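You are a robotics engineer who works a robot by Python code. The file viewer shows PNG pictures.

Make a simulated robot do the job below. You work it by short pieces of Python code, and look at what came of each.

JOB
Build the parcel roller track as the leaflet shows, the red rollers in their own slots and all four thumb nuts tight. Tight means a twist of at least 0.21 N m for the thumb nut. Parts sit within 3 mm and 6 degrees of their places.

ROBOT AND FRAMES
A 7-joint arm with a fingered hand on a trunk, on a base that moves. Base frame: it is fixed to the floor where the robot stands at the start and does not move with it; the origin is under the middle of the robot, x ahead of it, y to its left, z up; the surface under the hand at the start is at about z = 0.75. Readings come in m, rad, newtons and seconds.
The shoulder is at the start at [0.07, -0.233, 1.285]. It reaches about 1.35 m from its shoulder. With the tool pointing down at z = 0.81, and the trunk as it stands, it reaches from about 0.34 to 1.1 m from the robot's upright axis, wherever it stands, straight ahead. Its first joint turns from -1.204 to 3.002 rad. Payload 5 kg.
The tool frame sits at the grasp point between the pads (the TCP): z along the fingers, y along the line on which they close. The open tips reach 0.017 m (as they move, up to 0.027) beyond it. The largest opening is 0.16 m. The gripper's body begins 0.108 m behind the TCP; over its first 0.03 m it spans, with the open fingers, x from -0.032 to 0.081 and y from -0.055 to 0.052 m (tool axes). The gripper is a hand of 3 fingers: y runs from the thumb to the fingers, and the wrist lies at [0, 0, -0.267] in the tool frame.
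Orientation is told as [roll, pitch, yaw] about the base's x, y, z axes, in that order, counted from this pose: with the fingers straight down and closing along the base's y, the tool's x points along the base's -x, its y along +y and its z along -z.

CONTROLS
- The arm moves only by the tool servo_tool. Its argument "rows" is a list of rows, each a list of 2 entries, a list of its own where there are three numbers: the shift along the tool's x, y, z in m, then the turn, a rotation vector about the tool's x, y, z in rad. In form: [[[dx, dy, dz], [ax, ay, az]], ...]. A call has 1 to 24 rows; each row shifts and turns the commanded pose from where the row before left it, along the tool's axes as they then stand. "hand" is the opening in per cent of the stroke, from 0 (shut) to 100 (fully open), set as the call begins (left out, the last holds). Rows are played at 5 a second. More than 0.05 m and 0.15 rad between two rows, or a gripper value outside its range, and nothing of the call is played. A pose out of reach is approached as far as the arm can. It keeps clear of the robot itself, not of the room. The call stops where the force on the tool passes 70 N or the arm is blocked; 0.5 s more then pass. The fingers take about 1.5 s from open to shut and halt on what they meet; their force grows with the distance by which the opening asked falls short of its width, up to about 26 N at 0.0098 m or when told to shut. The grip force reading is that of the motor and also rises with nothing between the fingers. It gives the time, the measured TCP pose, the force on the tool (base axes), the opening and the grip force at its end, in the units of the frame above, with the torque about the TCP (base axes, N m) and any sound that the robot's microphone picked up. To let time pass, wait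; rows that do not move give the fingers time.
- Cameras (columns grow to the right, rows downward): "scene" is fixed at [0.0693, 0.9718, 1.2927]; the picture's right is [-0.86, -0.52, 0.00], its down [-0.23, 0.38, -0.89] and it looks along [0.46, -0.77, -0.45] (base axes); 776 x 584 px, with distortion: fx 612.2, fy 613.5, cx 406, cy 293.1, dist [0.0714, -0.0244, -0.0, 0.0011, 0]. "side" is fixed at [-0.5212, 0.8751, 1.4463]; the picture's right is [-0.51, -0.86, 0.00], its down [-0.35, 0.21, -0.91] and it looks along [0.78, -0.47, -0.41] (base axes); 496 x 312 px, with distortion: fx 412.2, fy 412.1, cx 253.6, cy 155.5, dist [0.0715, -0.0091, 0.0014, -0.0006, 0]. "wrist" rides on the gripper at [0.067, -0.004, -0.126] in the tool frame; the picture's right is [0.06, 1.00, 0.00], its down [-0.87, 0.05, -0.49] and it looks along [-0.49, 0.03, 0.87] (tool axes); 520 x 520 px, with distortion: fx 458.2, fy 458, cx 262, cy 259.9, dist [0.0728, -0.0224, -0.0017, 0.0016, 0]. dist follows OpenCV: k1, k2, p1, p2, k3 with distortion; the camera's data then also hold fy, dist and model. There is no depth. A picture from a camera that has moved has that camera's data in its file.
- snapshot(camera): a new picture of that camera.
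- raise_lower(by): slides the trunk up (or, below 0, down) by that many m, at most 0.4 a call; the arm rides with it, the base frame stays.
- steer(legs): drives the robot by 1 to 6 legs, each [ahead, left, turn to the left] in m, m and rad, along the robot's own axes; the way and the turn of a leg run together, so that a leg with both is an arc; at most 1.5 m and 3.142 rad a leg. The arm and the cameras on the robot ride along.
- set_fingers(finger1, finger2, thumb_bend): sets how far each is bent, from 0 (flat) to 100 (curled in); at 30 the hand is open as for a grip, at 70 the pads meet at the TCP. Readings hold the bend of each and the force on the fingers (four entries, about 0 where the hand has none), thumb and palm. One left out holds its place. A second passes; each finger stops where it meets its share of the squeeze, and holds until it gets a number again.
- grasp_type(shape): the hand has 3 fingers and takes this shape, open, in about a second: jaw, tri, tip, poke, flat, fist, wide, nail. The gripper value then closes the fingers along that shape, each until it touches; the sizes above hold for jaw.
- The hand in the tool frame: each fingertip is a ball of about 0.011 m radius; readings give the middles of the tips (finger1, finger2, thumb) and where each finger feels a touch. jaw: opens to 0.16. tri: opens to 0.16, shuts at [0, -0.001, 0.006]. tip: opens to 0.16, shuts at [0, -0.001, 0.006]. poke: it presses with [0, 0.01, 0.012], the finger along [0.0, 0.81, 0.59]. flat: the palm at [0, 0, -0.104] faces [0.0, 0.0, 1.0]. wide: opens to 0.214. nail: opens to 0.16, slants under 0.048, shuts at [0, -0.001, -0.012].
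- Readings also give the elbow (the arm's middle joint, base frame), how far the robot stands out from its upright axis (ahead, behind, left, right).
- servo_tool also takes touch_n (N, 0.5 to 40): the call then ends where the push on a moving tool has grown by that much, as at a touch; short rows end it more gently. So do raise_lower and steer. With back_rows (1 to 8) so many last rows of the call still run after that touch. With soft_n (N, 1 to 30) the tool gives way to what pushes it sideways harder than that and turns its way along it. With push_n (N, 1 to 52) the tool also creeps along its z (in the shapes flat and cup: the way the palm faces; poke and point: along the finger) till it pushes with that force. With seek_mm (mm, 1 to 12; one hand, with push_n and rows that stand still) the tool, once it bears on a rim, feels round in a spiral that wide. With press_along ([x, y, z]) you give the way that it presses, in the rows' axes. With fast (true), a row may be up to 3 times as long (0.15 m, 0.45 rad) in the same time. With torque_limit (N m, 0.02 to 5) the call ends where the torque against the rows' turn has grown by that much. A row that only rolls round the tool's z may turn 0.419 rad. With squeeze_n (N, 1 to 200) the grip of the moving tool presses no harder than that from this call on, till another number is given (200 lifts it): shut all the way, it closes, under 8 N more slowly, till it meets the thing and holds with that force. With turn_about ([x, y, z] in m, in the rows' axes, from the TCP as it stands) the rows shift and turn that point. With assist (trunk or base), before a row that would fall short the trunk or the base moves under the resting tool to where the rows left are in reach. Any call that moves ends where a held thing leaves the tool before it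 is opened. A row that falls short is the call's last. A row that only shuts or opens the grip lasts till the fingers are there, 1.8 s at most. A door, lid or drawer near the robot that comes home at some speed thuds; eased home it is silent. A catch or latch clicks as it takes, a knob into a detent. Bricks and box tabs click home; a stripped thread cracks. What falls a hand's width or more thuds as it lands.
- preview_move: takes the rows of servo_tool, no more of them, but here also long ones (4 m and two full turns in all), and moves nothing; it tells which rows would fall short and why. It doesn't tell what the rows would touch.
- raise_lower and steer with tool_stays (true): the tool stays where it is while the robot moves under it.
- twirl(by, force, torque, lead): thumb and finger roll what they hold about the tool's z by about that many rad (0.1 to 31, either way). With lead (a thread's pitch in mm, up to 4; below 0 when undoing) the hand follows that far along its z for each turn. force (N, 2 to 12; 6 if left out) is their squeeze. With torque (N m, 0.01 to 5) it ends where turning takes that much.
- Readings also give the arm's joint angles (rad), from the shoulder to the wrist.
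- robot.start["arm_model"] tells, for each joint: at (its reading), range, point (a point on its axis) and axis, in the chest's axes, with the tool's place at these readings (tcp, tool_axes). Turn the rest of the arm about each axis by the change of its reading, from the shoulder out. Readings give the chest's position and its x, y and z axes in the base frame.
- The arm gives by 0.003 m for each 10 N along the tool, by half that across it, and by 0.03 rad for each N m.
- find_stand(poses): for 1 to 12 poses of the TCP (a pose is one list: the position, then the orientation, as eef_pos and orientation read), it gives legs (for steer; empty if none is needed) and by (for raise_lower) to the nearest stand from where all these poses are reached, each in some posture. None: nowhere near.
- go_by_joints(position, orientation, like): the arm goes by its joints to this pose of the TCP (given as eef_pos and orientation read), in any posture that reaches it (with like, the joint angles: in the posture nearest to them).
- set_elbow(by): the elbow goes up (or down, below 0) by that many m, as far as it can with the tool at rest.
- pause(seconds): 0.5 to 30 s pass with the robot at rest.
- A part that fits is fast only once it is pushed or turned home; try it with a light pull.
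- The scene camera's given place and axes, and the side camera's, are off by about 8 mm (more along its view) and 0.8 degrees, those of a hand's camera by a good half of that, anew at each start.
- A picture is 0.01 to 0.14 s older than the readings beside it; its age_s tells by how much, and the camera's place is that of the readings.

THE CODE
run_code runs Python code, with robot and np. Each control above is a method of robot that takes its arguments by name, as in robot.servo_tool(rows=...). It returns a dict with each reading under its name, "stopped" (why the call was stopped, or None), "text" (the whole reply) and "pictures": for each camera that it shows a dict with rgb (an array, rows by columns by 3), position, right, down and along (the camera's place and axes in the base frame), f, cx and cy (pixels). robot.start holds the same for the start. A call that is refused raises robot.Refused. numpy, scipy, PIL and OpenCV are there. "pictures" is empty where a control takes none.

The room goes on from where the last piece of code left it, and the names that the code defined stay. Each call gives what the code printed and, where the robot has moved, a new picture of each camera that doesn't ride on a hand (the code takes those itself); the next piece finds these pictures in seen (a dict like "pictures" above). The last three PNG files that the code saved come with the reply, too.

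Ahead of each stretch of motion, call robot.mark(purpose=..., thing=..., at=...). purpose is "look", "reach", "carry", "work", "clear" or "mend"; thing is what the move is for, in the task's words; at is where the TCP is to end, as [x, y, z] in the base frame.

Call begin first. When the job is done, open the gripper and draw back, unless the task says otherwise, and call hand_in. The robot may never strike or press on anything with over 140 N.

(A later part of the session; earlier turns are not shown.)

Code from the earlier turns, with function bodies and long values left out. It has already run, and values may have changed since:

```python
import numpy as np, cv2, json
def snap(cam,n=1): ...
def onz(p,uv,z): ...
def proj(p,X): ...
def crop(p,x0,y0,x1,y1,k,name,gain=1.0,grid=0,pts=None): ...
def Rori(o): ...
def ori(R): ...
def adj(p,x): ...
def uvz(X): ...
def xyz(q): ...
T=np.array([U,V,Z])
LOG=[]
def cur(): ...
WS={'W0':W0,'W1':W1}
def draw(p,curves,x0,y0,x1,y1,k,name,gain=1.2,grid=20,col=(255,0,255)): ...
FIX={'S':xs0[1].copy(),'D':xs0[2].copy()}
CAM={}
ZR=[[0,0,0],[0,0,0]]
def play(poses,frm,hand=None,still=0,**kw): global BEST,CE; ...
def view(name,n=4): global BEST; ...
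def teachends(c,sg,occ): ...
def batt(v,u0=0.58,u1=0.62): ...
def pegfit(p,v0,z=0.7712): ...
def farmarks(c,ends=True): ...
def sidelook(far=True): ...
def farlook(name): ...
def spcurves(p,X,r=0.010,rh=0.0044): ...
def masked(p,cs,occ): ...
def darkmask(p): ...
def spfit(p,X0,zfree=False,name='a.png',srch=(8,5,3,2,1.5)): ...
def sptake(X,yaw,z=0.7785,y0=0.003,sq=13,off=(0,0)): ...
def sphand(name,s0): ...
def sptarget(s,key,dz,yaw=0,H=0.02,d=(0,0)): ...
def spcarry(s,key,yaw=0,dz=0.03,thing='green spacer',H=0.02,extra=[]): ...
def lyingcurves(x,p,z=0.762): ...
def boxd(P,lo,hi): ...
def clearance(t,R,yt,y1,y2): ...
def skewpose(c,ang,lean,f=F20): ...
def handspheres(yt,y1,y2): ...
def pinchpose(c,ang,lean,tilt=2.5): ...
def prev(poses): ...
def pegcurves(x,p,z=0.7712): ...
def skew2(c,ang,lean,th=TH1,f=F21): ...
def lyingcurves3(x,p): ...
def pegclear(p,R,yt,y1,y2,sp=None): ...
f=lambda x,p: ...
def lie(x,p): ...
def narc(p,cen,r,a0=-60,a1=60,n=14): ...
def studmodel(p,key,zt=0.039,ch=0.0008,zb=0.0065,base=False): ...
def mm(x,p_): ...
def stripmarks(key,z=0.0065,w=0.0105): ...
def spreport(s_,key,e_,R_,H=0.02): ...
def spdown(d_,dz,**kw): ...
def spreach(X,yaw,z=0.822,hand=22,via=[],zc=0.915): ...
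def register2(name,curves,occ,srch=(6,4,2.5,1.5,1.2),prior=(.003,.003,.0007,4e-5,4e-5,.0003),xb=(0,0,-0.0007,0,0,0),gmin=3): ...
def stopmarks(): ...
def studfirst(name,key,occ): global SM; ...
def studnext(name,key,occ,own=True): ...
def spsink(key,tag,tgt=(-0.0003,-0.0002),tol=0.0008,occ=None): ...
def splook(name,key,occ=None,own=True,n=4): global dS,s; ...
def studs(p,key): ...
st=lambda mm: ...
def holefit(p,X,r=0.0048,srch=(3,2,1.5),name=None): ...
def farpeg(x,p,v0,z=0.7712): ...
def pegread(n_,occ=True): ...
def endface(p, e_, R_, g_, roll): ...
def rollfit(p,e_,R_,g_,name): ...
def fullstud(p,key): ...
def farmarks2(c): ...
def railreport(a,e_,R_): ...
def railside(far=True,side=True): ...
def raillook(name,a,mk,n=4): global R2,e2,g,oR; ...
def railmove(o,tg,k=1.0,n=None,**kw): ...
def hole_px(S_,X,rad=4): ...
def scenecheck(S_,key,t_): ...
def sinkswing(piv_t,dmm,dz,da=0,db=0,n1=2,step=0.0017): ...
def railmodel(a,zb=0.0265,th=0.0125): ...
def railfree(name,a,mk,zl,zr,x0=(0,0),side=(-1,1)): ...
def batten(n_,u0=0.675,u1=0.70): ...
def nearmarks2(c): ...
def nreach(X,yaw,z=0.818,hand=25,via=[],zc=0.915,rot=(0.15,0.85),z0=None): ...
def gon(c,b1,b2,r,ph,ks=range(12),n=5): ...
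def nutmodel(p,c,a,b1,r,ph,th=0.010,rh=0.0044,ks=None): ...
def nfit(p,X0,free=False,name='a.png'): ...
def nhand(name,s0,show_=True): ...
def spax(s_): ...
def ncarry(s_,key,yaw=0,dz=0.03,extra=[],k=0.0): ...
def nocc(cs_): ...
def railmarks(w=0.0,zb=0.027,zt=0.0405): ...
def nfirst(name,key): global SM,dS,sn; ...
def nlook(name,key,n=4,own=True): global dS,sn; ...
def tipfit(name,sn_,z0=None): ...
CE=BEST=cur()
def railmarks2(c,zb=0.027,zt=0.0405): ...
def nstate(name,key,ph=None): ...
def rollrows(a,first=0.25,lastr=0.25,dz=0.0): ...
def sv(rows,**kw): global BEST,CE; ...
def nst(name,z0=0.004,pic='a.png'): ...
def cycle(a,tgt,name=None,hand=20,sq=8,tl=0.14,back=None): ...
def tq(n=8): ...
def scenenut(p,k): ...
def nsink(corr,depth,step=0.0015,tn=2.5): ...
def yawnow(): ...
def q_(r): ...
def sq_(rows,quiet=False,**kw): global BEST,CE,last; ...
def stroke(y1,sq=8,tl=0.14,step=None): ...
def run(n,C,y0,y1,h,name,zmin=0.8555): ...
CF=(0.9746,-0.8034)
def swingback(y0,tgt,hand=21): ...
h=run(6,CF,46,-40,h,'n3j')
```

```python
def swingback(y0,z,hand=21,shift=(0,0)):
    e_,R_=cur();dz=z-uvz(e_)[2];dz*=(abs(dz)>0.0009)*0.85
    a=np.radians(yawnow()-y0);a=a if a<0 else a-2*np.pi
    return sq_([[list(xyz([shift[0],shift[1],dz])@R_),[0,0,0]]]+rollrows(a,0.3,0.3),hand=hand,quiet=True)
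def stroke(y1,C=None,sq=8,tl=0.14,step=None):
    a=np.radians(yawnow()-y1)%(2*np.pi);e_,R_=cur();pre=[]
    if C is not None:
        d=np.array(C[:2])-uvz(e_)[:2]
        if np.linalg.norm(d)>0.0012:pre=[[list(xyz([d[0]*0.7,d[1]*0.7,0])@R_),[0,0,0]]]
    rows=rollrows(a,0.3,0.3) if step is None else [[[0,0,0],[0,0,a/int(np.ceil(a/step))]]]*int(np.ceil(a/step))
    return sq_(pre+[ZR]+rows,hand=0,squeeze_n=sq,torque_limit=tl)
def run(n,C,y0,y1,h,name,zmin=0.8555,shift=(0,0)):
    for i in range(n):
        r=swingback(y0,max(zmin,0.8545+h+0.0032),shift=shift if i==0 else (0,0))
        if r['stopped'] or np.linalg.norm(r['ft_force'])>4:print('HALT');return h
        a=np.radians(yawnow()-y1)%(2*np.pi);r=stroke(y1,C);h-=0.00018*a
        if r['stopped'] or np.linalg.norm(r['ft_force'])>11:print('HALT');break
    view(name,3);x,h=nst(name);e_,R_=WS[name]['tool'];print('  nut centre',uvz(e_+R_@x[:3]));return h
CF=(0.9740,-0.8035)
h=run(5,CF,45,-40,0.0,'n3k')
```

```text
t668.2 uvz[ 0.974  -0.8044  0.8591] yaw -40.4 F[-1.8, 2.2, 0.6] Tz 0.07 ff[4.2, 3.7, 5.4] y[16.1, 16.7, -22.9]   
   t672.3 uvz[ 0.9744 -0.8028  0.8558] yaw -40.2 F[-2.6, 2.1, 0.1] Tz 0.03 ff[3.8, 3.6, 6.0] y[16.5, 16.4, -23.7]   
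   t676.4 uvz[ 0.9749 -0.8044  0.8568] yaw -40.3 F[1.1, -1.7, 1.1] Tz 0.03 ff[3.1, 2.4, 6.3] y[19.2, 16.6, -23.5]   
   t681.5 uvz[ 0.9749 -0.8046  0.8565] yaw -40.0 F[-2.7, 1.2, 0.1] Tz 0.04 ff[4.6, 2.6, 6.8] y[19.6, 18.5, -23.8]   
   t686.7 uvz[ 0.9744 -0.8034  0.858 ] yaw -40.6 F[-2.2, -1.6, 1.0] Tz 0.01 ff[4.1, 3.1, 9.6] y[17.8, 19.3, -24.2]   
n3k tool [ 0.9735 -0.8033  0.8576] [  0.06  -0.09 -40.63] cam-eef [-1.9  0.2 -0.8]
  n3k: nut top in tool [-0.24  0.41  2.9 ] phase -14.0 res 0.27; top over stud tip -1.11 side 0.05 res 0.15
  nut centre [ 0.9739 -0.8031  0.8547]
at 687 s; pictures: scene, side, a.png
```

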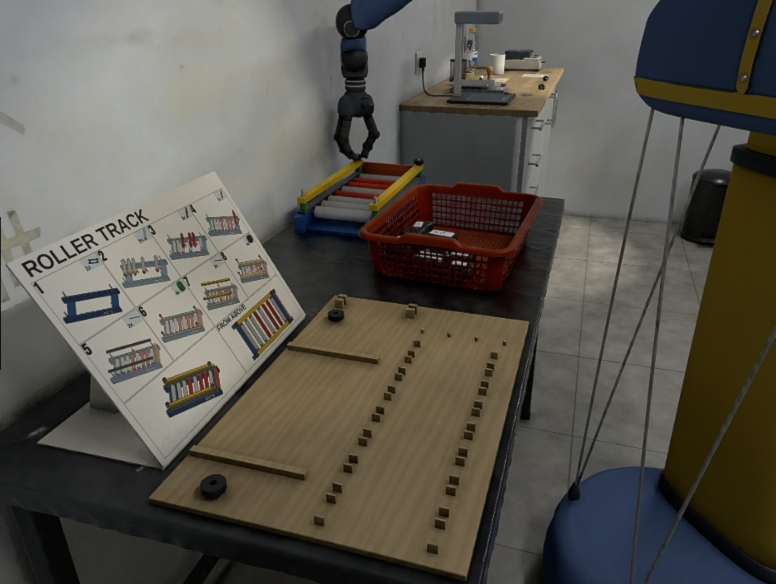

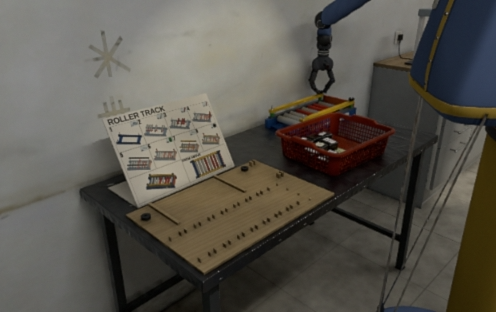

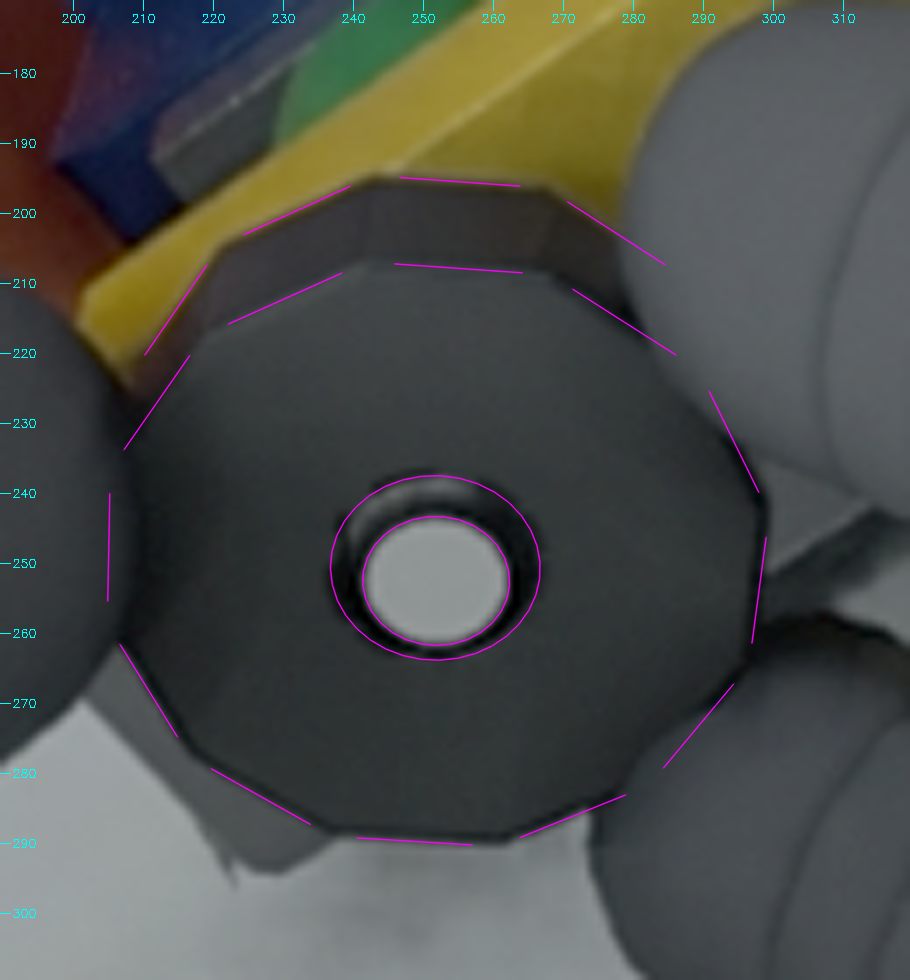

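```python
h=run(6,CF,45,-40,h,'n3l',zmin=0.8565)
```

```text
t690.4 uvz[ 0.9743 -0.8043  0.8562] yaw -40.0 F[-1.0, -2.6, 0.1] Tz 0.02 ff[4.4, 2.6, 7.6] y[15.9, 19.0, -23.2]   
   t695.1 uvz[ 0.9747 -0.804   0.8558] yaw -40.2 F[-3.4, 0.3, 0.1] Tz 0.03 ff[5.6, 2.3, 8.0] y[17.1, 16.5, -23.0]   
   t700.1 uvz[ 0.9739 -0.8043  0.8551] yaw -40.4 F[-2.4, -1.5, 0.7] Tz 0.01 ff[3.2, 2.9, 8.0] y[18.9, 16.6, -22.6]   
   t703.4 uvz[ 0.9731 -0.8023  0.8571] yaw -40.8 F[-2.5, 2.0, -0.3] Tz 0.04 ff[4.2, 3.6, 5.5] y[15.9, 18.3, -22.7]   
   t707.8 uvz[ 0.9738 -0.8028  0.8557] yaw -40.6 F[-1.8, 2.8, 0.2] Tz -0.01 ff[4.2, 4.7, 4.8] y[15.8, 18.2, -24.4]   
   t713.0 uvz[ 0.9735 -0.802   0.8558] yaw -40.2 F[-1.6, 2.2, 0.2] Tz 0.0 ff[4.3, 3.1, 5.3] y[16.0, 16.9, -23.9]   
n3l tool [ 0.9734 -0.8021  0.856 ] [  0.09   0.03 -40.17] cam-eef [-0.3 -0.2  0.3]
  n3l: nut top in tool [-0.59 -0.24  3.07] phase -18.3 res 0.35; top over stud tip -2.53 side 0.02 res 0.32
  nut centre [ 0.9737 -0.8027  0.8529]
at 713 s; pictures: scene, side, a.png
```

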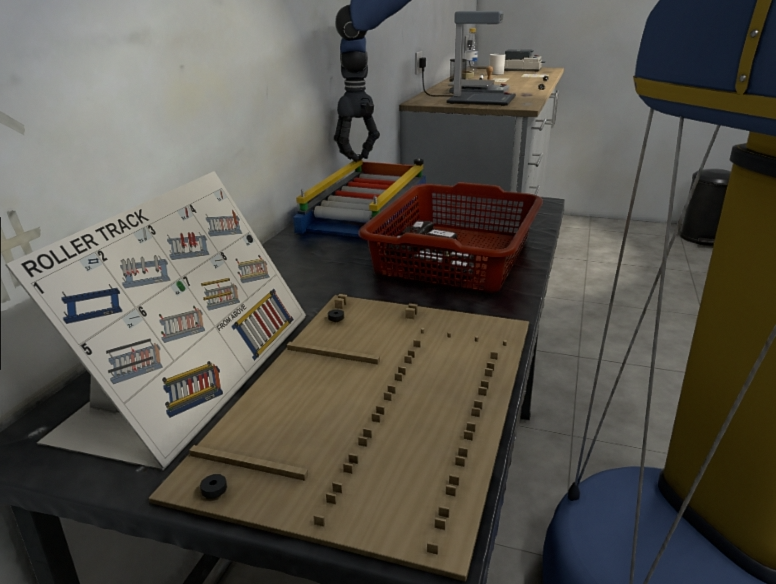

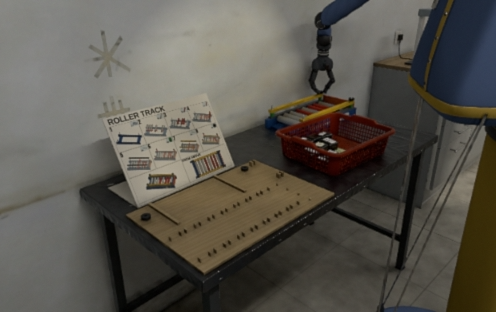

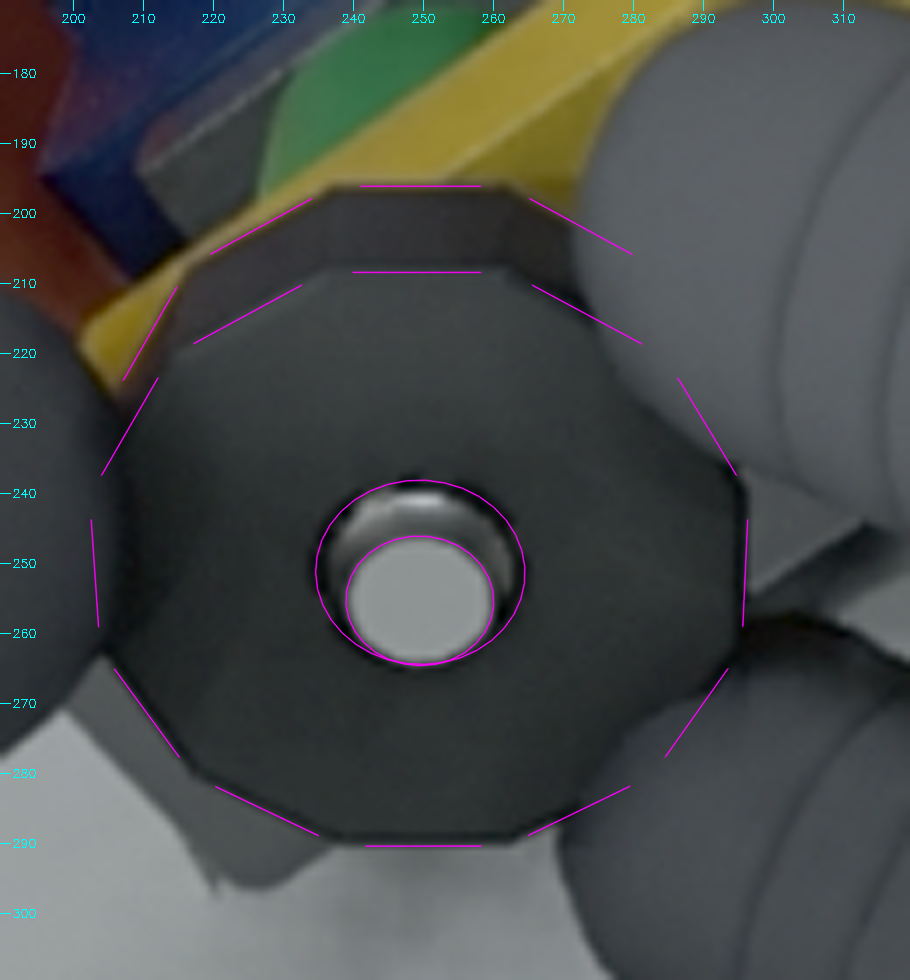

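```python
def firm(C,y0,y1,name,z=0.8562,n=4,step=0.15,tl=0.18):
    for i in range(n):
        r=swingback(y0,z)
        if r['stopped'] or np.linalg.norm(r['ft_force'])>4:print('HALT');break
        r=stroke(y1,C,sq=20,tl=tl,step=step)
        if r['stopped'] or np.linalg.norm(r['ft_force'])>14 or r['wrist_torque'][2]>0.14:break
    view(name,3);return nst(name)
x,h=firm(CF,45,-40,'n3m');print(last['wrist_torque'],last['fingertips'],last.get('touch'))
```

```text
t719.4 uvz[ 0.974  -0.8031  0.856 ] yaw -40.1 F[-3.2, -1.1, -0.3] Tz 0.03 ff[8.6, 9.9, 18.9] y[16.6, 17.5, -22.1]   
   t725.4 uvz[ 0.9735 -0.803   0.8574] yaw -40.2 F[1.5, 1.6, 0.7] Tz 0.02 ff[8.7, 12.0, 15.9] y[16.8, 17.6, -23.3]   
   t731.1 uvz[ 0.9733 -0.801   0.8547] yaw -39.9 F[-2.4, 3.7, 0.6] Tz 0.09 ff[12.0, 8.5, 14.6] y[13.9, 17.0, -23.6]   
   t735.8 uvz[ 0.973  -0.8034  0.8571] yaw 10.0 F[2.3, -1.5, -1.8] Tz 0.14 ff[9.7, 9.6, 19.0] y[15.2, 18.1, -22.2] stopped in row 6: the torque grew by the amount asked; the commanded pose is now the measured one  
n3m tool [ 0.9726 -0.8036  0.8576] [-0.19 -0.08 10.03] cam-eef [-0.8 -0.4  0.9]
  n3m: nut top in tool [-1.25  0.55  5.02] phase -1.4 res 0.34; top over stud tip -3.32 side 0.11 res 0.34
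[-0.06, -0.02, 0.14] [[0.0159, 0.0152, 0.0052], [-0.0147, 0.0181, 0.0064], [0.0003, -0.0222, 0.0038]] [[0.0087, 0.0099, 0.0061], [-0.0115, 0.0103, 0.0063], [0.0021, -0.0146, 0.006]]
at 736 s; pictures: scene, side, a.png
```

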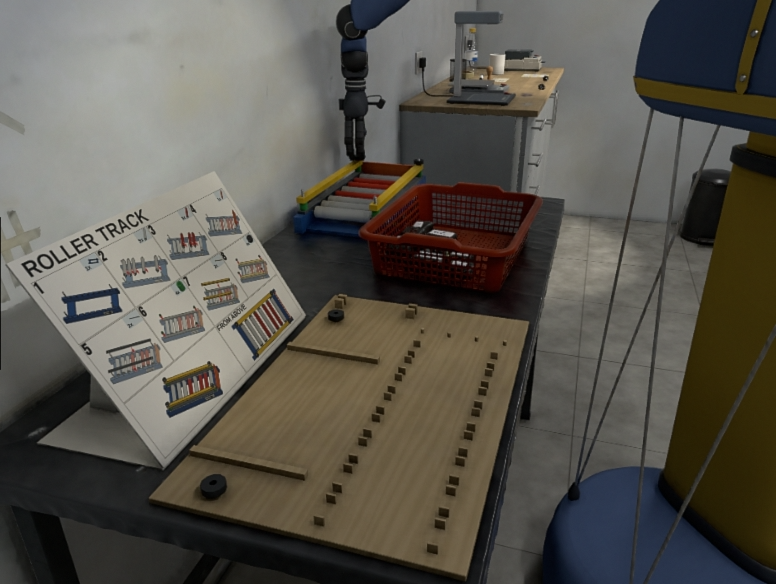

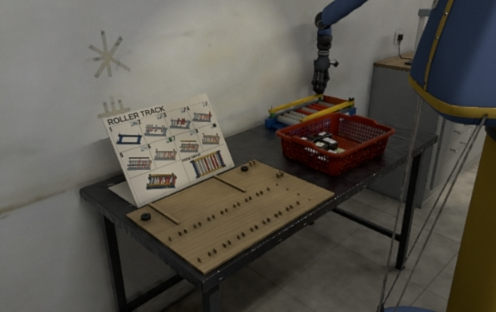

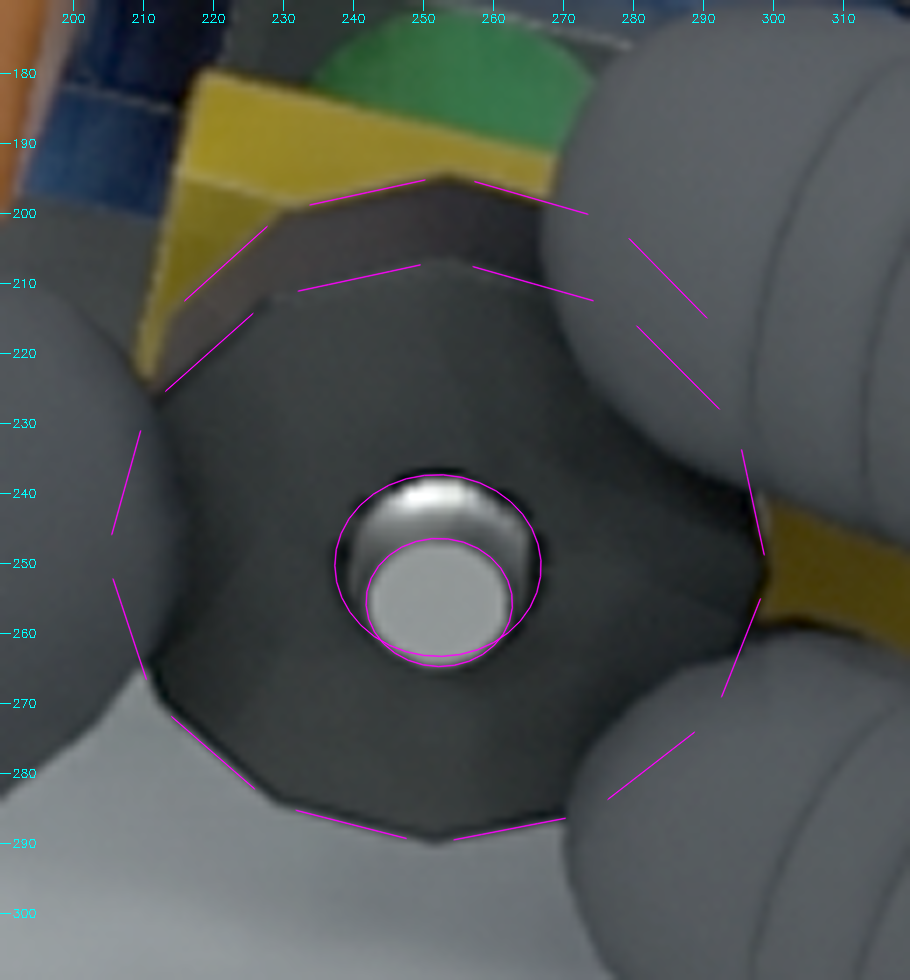

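```python
def snug(name,ymin=-40):
    t0=max(last['wrist_torque'][2],0);n=int(min(12,np.radians(yawnow()-ymin-5)/0.05))
    if n>=2 and t0<0.22:
        r=sq_([[[0,0,0],[0,0,0.05]]]*n,hand=0,squeeze_n=22,torque_limit=float(np.clip(0.30-t0,0.1,0.3)))
    for i in range(4):
        if yawnow()<ymin+3:print('out of swing');break
        r=sq_([[[0,0,0],[0,0,0.033]]]*2+[ZR])
        if r['wrist_torque'][2]>=0.30:break
    view(name,3);return nst(name)
x,h=snug('n3n');print(last['wrist_torque'],last['fingertips'],last.get('touch'))
```

```text
t738.0 uvz[ 0.9725 -0.8032  0.8572] yaw -1.8 F[2.3, -2.0, 1.1] Tz 0.23 ff[12.0, 12.0, 21.2] y[14.3, 18.1, -22.2] stopped in row 5: the torque grew by the amount asked; the commanded pose is now the measured one  
   t738.9 uvz[ 0.9721 -0.8033  0.8586] yaw -5.6 F[2.0, -0.9, 2.1] Tz 0.32 ff[13.0, 12.7, 20.6] y[14.3, 18.1, -22.2]   
n3n tool [ 0.9717 -0.8037  0.8579] [-0.11 -0.21 -5.62] cam-eef [-0.7 -0.8 -1.4]
  n3n: nut top in tool [-2.06  0.85  5.45] phase -7.4 res 0.35; top over stud tip -3.35 side 0.11 res 0.30
[-0.07, -0.04, 0.32] [[0.0151, 0.0143, 0.005], [-0.0147, 0.0181, 0.0064], [0.0003, -0.0222, 0.0038]] [[0.009, 0.0102, 0.0063], [-0.0112, 0.0116, 0.0065], [-0.0006, -0.0138, 0.0057]]
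at 739 s; pictures: scene, side, a.png
```

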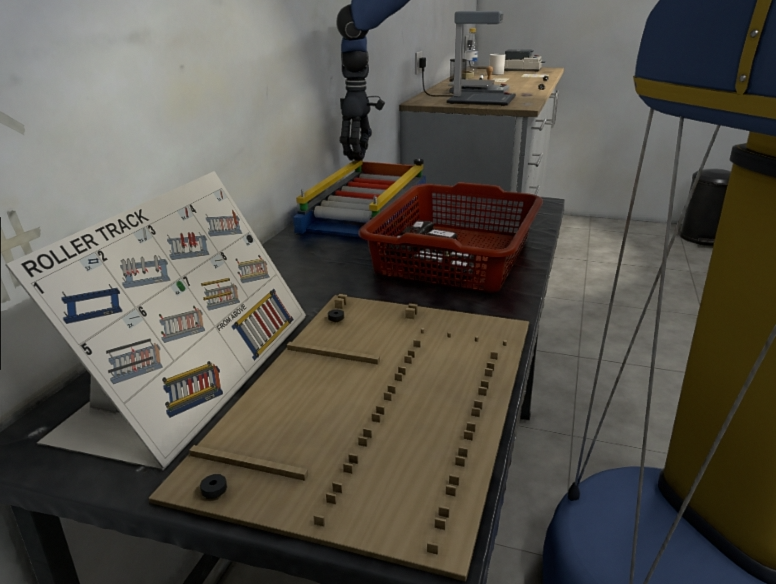

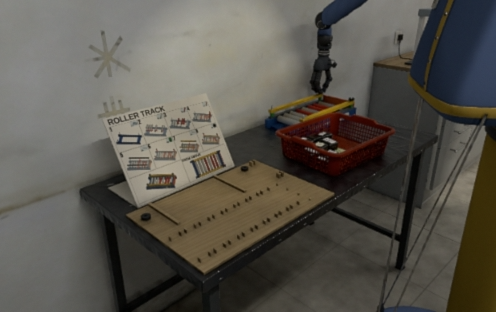

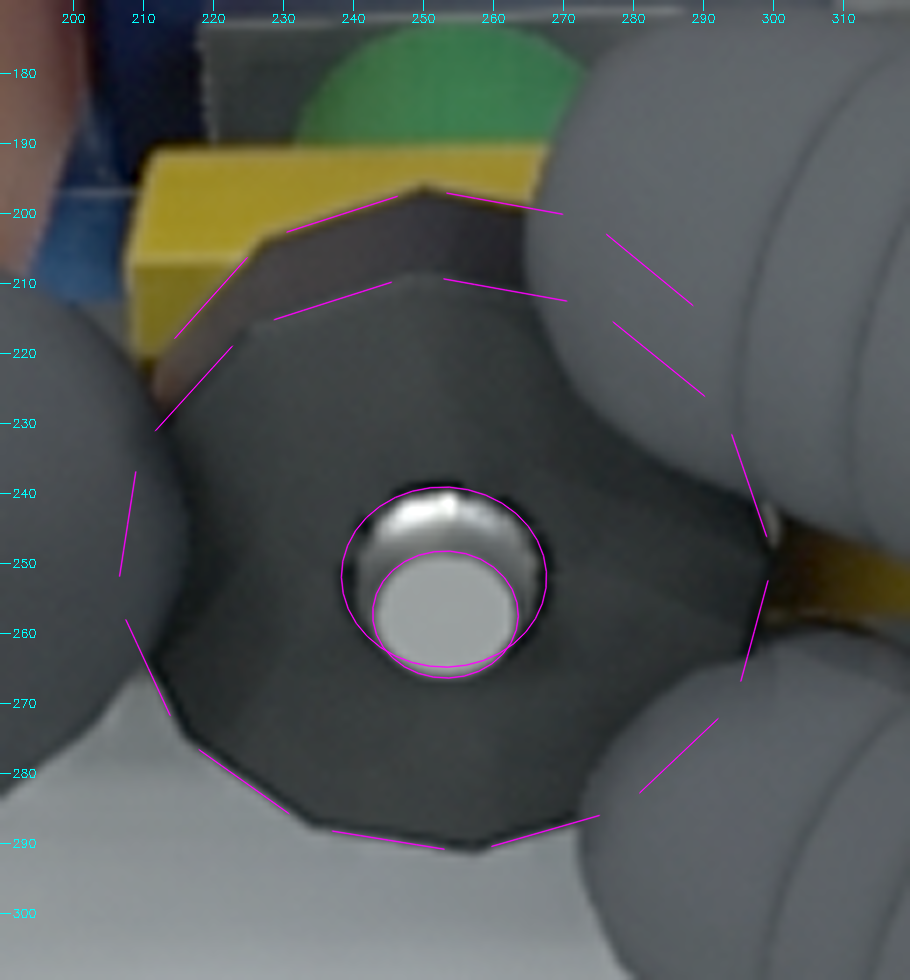

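```python
pS=adj(snap('scene',6),FIX['S']);c=proj(pS,xyz([0.7083,0.022,0.775])).round().astype(int)
box=lambda u0,u1,v0,v1,z:[proj(pS,np.array([xyz([u0,v0,z]),xyz([u1,v0,z]),xyz([u1,v1,z]),xyz([u0,v1,z]),xyz([u0,v0,z])]))]
draw(pS,box(0.715,0.735,-0.050,-0.020,0.779),c[0]-35,c[1]-35,c[0]+35,c[1]+20,14,'a.png',1.6,10)
for q in [(335,299),(344,299.5),(338,294),(346,295)]:print(q,uvz(onz(pS,np.array(q,float),0.779)))
p=CAM['n3a']
for q in [(70,399),(90,400),(73,421),(108,400),(127,402),(124,424)]:print(q,uvz(onz(p,np.array(q,float),0.779)))
```

```text
(335, 299) [ 0.7269 -0.0187  0.779 ]
(344, 299.5) [ 0.7099 -0.0214  0.779 ]
(338, 294) [ 0.7295 -0.0399  0.779 ]
(346, 295) [ 0.7133 -0.0402  0.779 ]
(70, 399) [ 0.5711 -0.0455  0.779 ]
(90, 400) [ 0.5714 -0.0365  0.779 ]
(73, 421) [ 0.5854 -0.0459  0.779 ]
(108, 400) [ 0.571  -0.0284  0.779 ]
(127, 402) [ 0.5719 -0.0198  0.779 ]
(124, 424) [ 0.5865 -0.0223  0.779 ]
at 739 s; pictures: a.png
```

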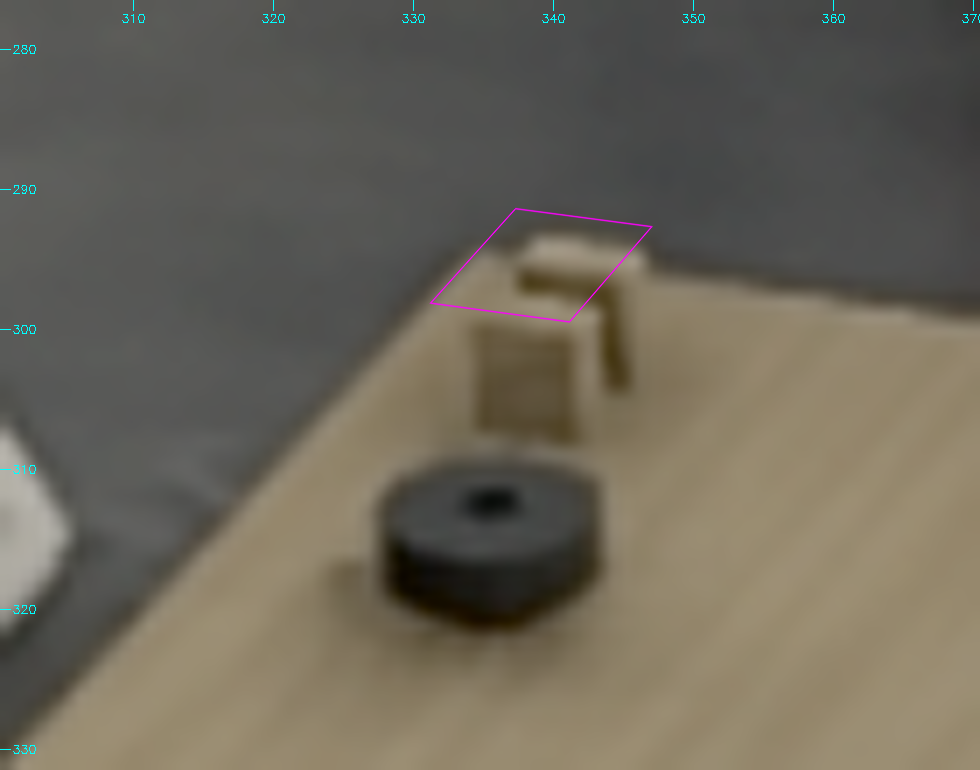

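```python
robot.mark(purpose='clear',thing='black thumb nut',at=list(BEST[0]+[0,0,0.06]))
sv([ZR],hand=24)
X2=xyz([0.7083,0.0222,0.775])
nreach(X2,-45,hand=24,z=0.818,via=[(0.745,-0.13,0.922)],rot=(0.3,0.85))
p=view('n2a',4);XN=nfit(p,X2,name='b.png');crop(p,0,0,520,520,2,'a.png',1.4,40)
```

```text
uvz [ 0.9718 -0.8031  0.8583] rpy(table) [ 0.06 -0.17 -6.09] clock=740.2 stopped=None ft_force=[0.1, 0.2, 0.3] wrist_torque=[0.0, -0.02, 0.0] width=0.0375 gripper_force=0.1
   q [0.082, 1.634, -0.836, 1.115, -0.885, 0.356, 0.443] fingers [0.0, 0.0, 0.0, 0.0, 0.0, 0.0] [np.float64(30.6), np.float64(30.2), np.float64(-31.0)]  
preview: every row is in reach
uvz [0.7099 0.0194 0.8127] rpy(table) [ -0.34  -0.17 -44.94] clock=746.7 stopped=None ft_force=[-0.4, 0.5, 0.0] wrist_torque=[0.0, 0.02, -0.02] width=0.0376 gripper_force=0.0
  rows 24 err mm [ 3.4 -1.1 -5.3] deg [-0.36  0.12  0.06] q [1.33, 0.796, -1.824, 1.81, -1.199, -0.267, 2.461]
  fingers [0.0, 0.0, 0.1, 0.1, 0.0, 0.0] 
n2a tool [0.7102 0.0194 0.8125] [ -0.32  -0.18 -44.9 ] cam-eef [ 0.6  0.2 -0.5]
nut [0.709  0.0213 0.775 ] R 14.85 phase -15.2 th 9.24 hole r 4.25 0.12 1.0
at 747 s; pictures: scene, side, b.png, a.png
```

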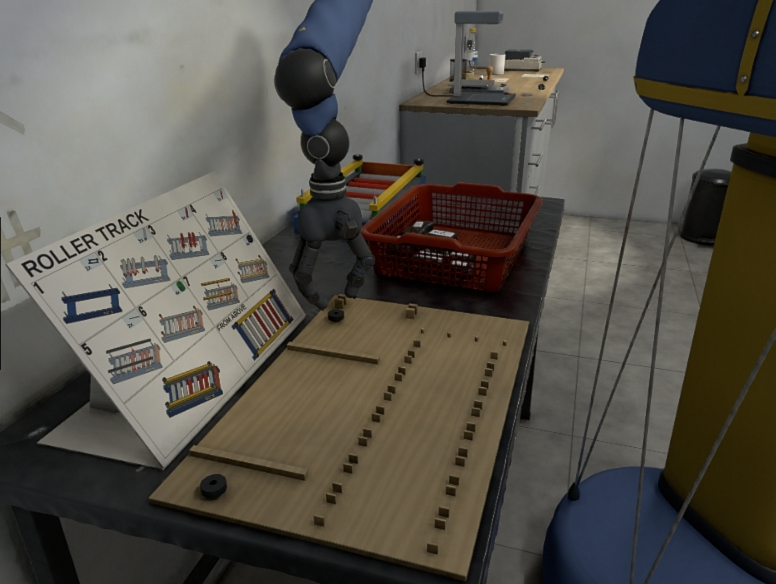

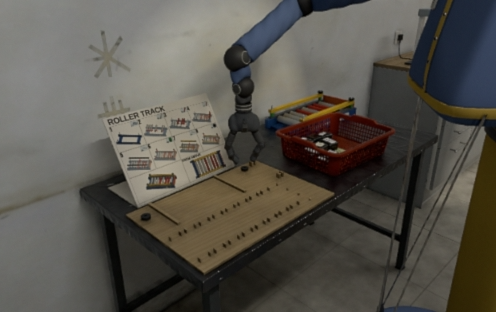

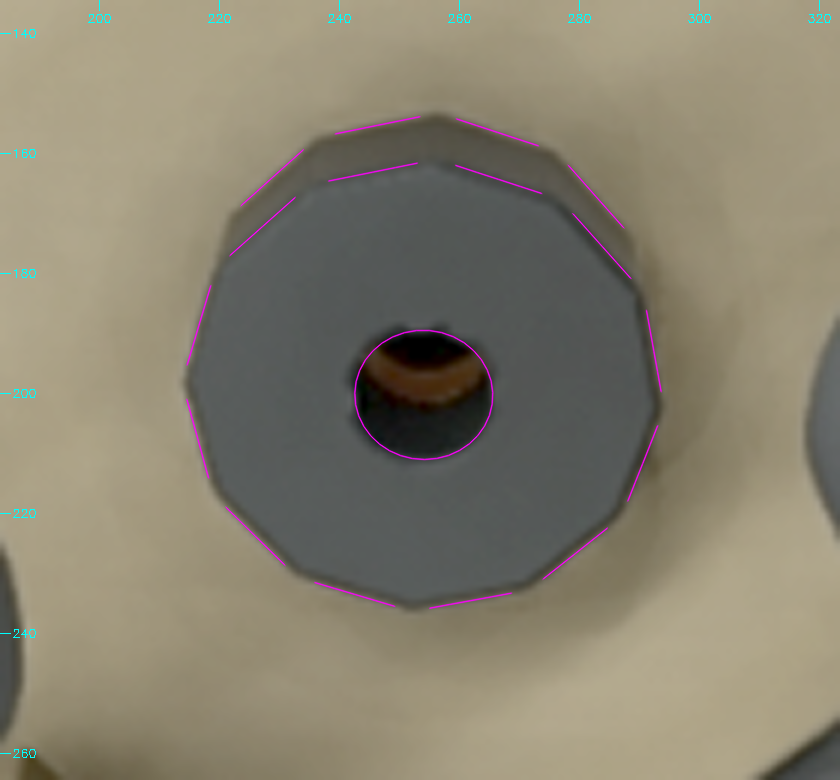

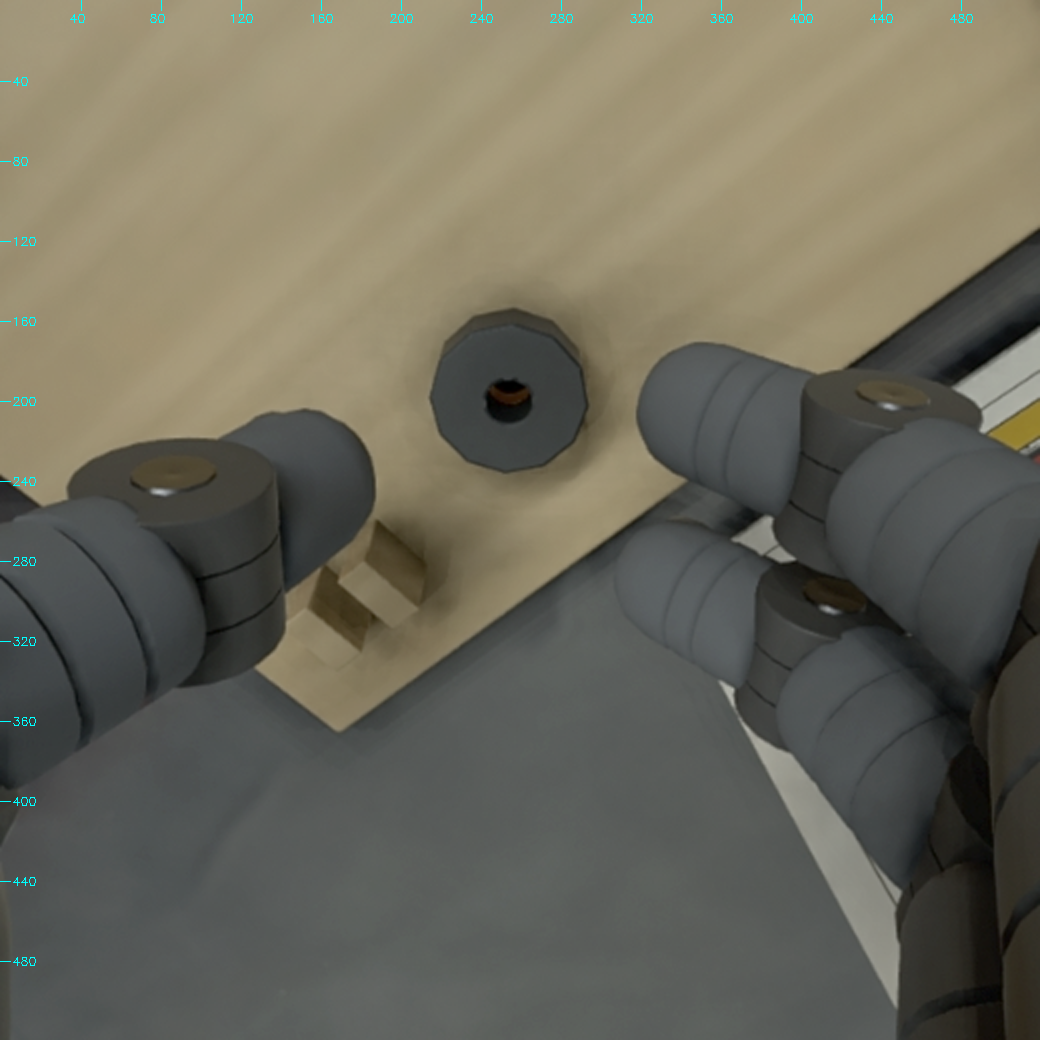

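```python
p=CAM['n2a'];print(uvz(onz(p,np.array([181.,280.]),0.779)),uvz(onz(p,np.array([340.,241.]),0.759)))
sptake(XN,-45,z=0.7792,y0=0.0025)
p=view('n2b',4);sn,cs_=nhand('n2b',[0,0.002,0.004,0,0,0]);draw(p,cs_,120,120,420,380,3,'a.png',1.6,20)
```

```text
[ 0.7138 -0.0218  0.779 ] [0.7517 0.0319 0.759 ]
uvz [0.7035 0.0193 0.7794] rpy(table) [  0.11   0.06 -44.94] clock=748.0 stopped=None ft_force=[-0.6, 0.5, -0.6] wrist_torque=[-0.02, -0.01, -0.02] width=0.0376 gripper_force=0.1
  rows 4 err mm [-3.7 -0.3  0.2] deg [ 0.12 -0.04  0.06] q [1.29, 0.782, -1.845, 1.78, -1.141, -0.297, 2.436]
  fingers [0.0, 0.0, 0.0, 0.0, 0.0, 0.0] 
n2b tool [0.7035 0.0196 0.7801] [  0.15   0.06 -44.96] cam-eef [0.1 0.8 1.3]
nut top in tool mm [-2.46  4.47  5.06] tilt [0.1 0.2] phase -0.2 0.13 1.0
at 748 s; pictures: scene, side, a.png
```

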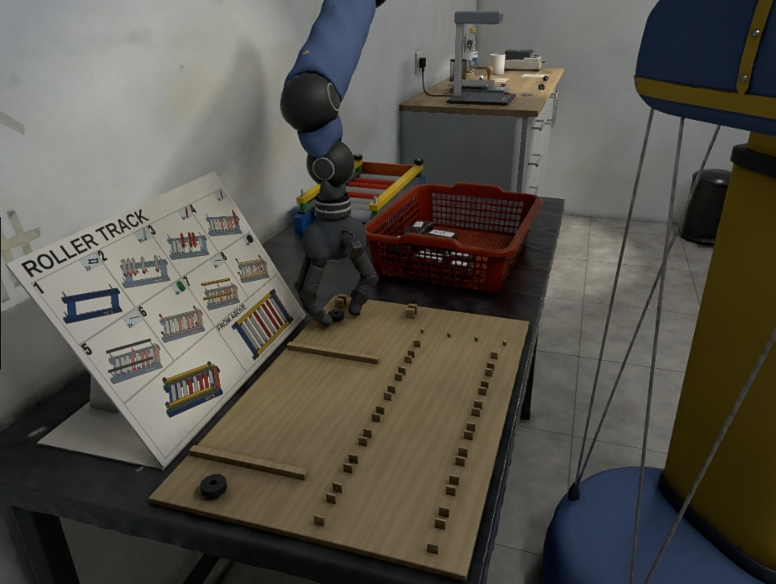

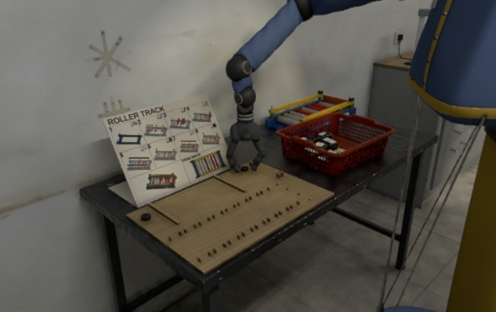

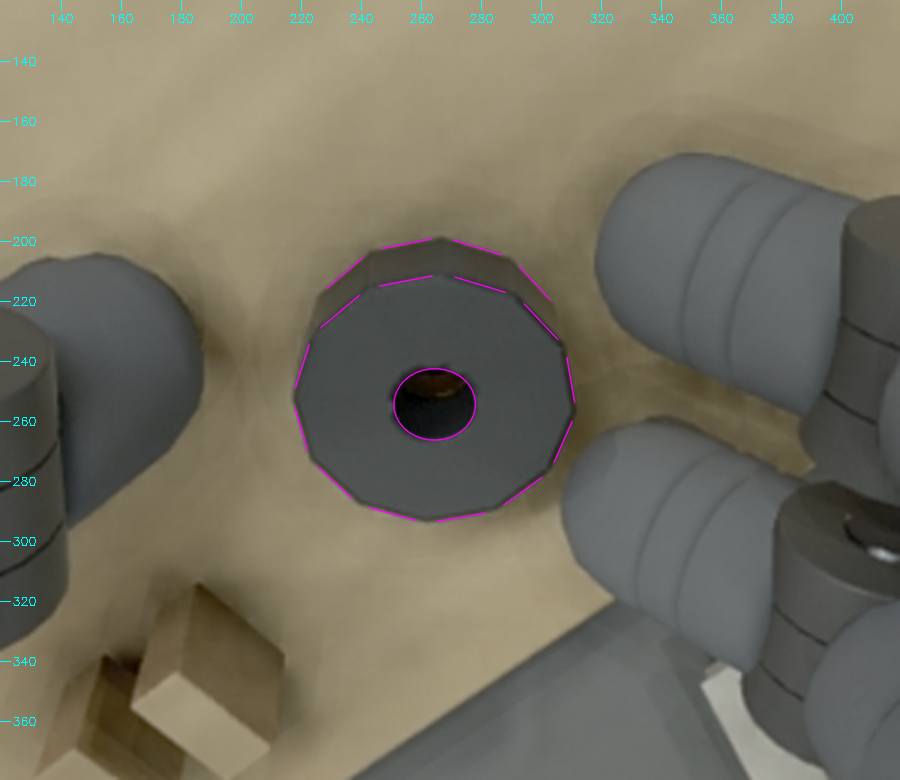

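```python
d_=BEST[1]@np.array([-0.0021,0.0015,0.0012])
r=play([(BEST[0]+d_,BEST[1])],BEST,0,5,squeeze_n=7)
print(r['fingertips'],r.get('touch'))
p=view('n2c',4);sn,cs_=nhand('n2c',[0,0.003,0.004,0,0,0]);draw(p,cs_,150,150,360,330,5,'a.png',1.6,20)
```

```text
uvz [0.7073 0.0192 0.7784] rpy(table) [  0.11   0.06 -44.94] clock=749.4 stopped=None ft_force=[-0.5, -0.3, 0.1] wrist_torque=[-0.01, 0.0, 0.03] width=0.0185 gripper_force=7.3
  rows 6 err mm [ 1.2 -0.  -0.5] deg [-0.02  0.02  0.02] q [1.29, 0.785, -1.845, 1.775, -1.14, -0.295, 2.429]
  fingers [2.9, 2.8, 0.0, 0.0, 6.1, 0.0] 
[[0.0151, 0.0193, 0.0065], [-0.0148, 0.0181, 0.006], [0.0006, -0.0212, 0.0053]] [[0.0094, 0.0127, 0.0064], [-0.0089, 0.0126, 0.0065], [-0.0009, -0.0101, 0.005]]
n2c tool [0.7073 0.0186 0.779 ] [  0.14   0.07 -44.99] cam-eef [ 0.  -1.2  1.1]
nut top in tool mm [0.98 2.33 4.37] tilt [0.1 0.6] phase -2.7 0.19 0.97
at 749 s; pictures: scene, side, a.png
```

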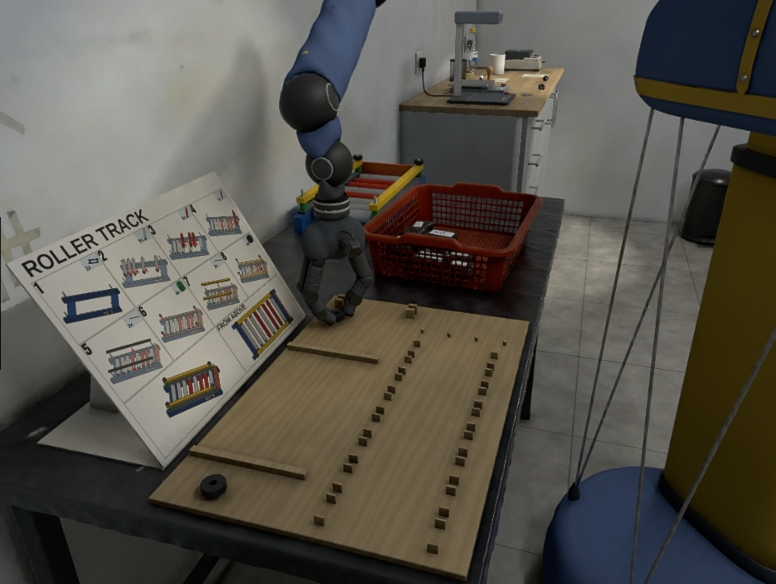

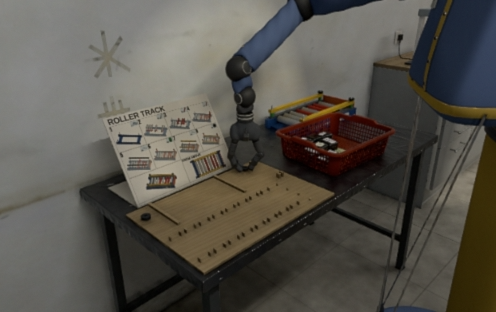

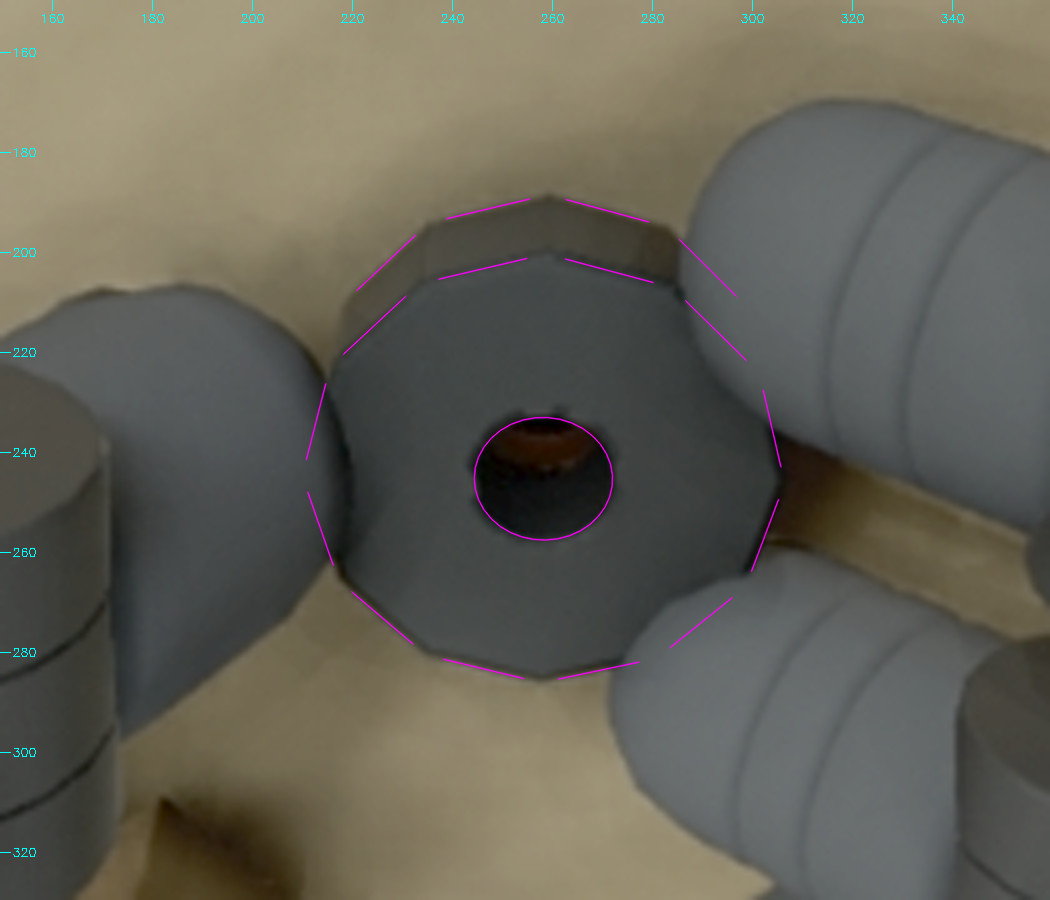

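```python
ncarry(sn,'FL',0,0.028,extra=[(0.745,-0.13,0.925)])
p=view('n2d',4);print(last['fingertips'],last['elbow'],uvz(last['elbow']))
nfirst('n2d','FL')
```

```text
preview: every row is in reach
uvz [ 0.9747 -0.4263  0.9023] rpy(table) [-0.23 -0.23 -0.19] clock=753.4 stopped=None ft_force=[0.2, -0.9, -1.3] wrist_torque=[0.01, -0.01, -0.03] width=0.0176 gripper_force=7.0
  rows 17 err mm [-3.7 -0.7 -0.4] deg [-0.23 -0.23 -0.19] q [1.518, 1.408, -1.902, 1.524, -1.187, -0.002, 0.808]
  fingers [3.2, 3.0, 0.1, 0.0, 5.8, 0.0] 
n2d tool [ 0.9749 -0.4264  0.9019] [-0.25 -0.11 -0.15] cam-eef [ 0.4 -0.2 -0.7]
[[0.0151, 0.0193, 0.0065], [-0.0148, 0.0181, 0.006], [0.0006, -0.0212, 0.0053]] [0.8133, -0.489, 1.4283] [ 0.6661 -0.6759  1.4283]
nut top in tool mm [0.77 2.57 4.79] tilt [-1.4 -0.2] phase -2.8 0.13 0.91
register: shift mm [-0.08  0.47 -0.7 ] rot deg [0. 0. 0.] res 0.06 n 14
  marks 15
  bottom rel. stud tip mm [-2.92 -0.37 26.15] tilt deg [ 1.5 -0.4]
at 753 s; pictures: scene, side, a.png, b.png
```

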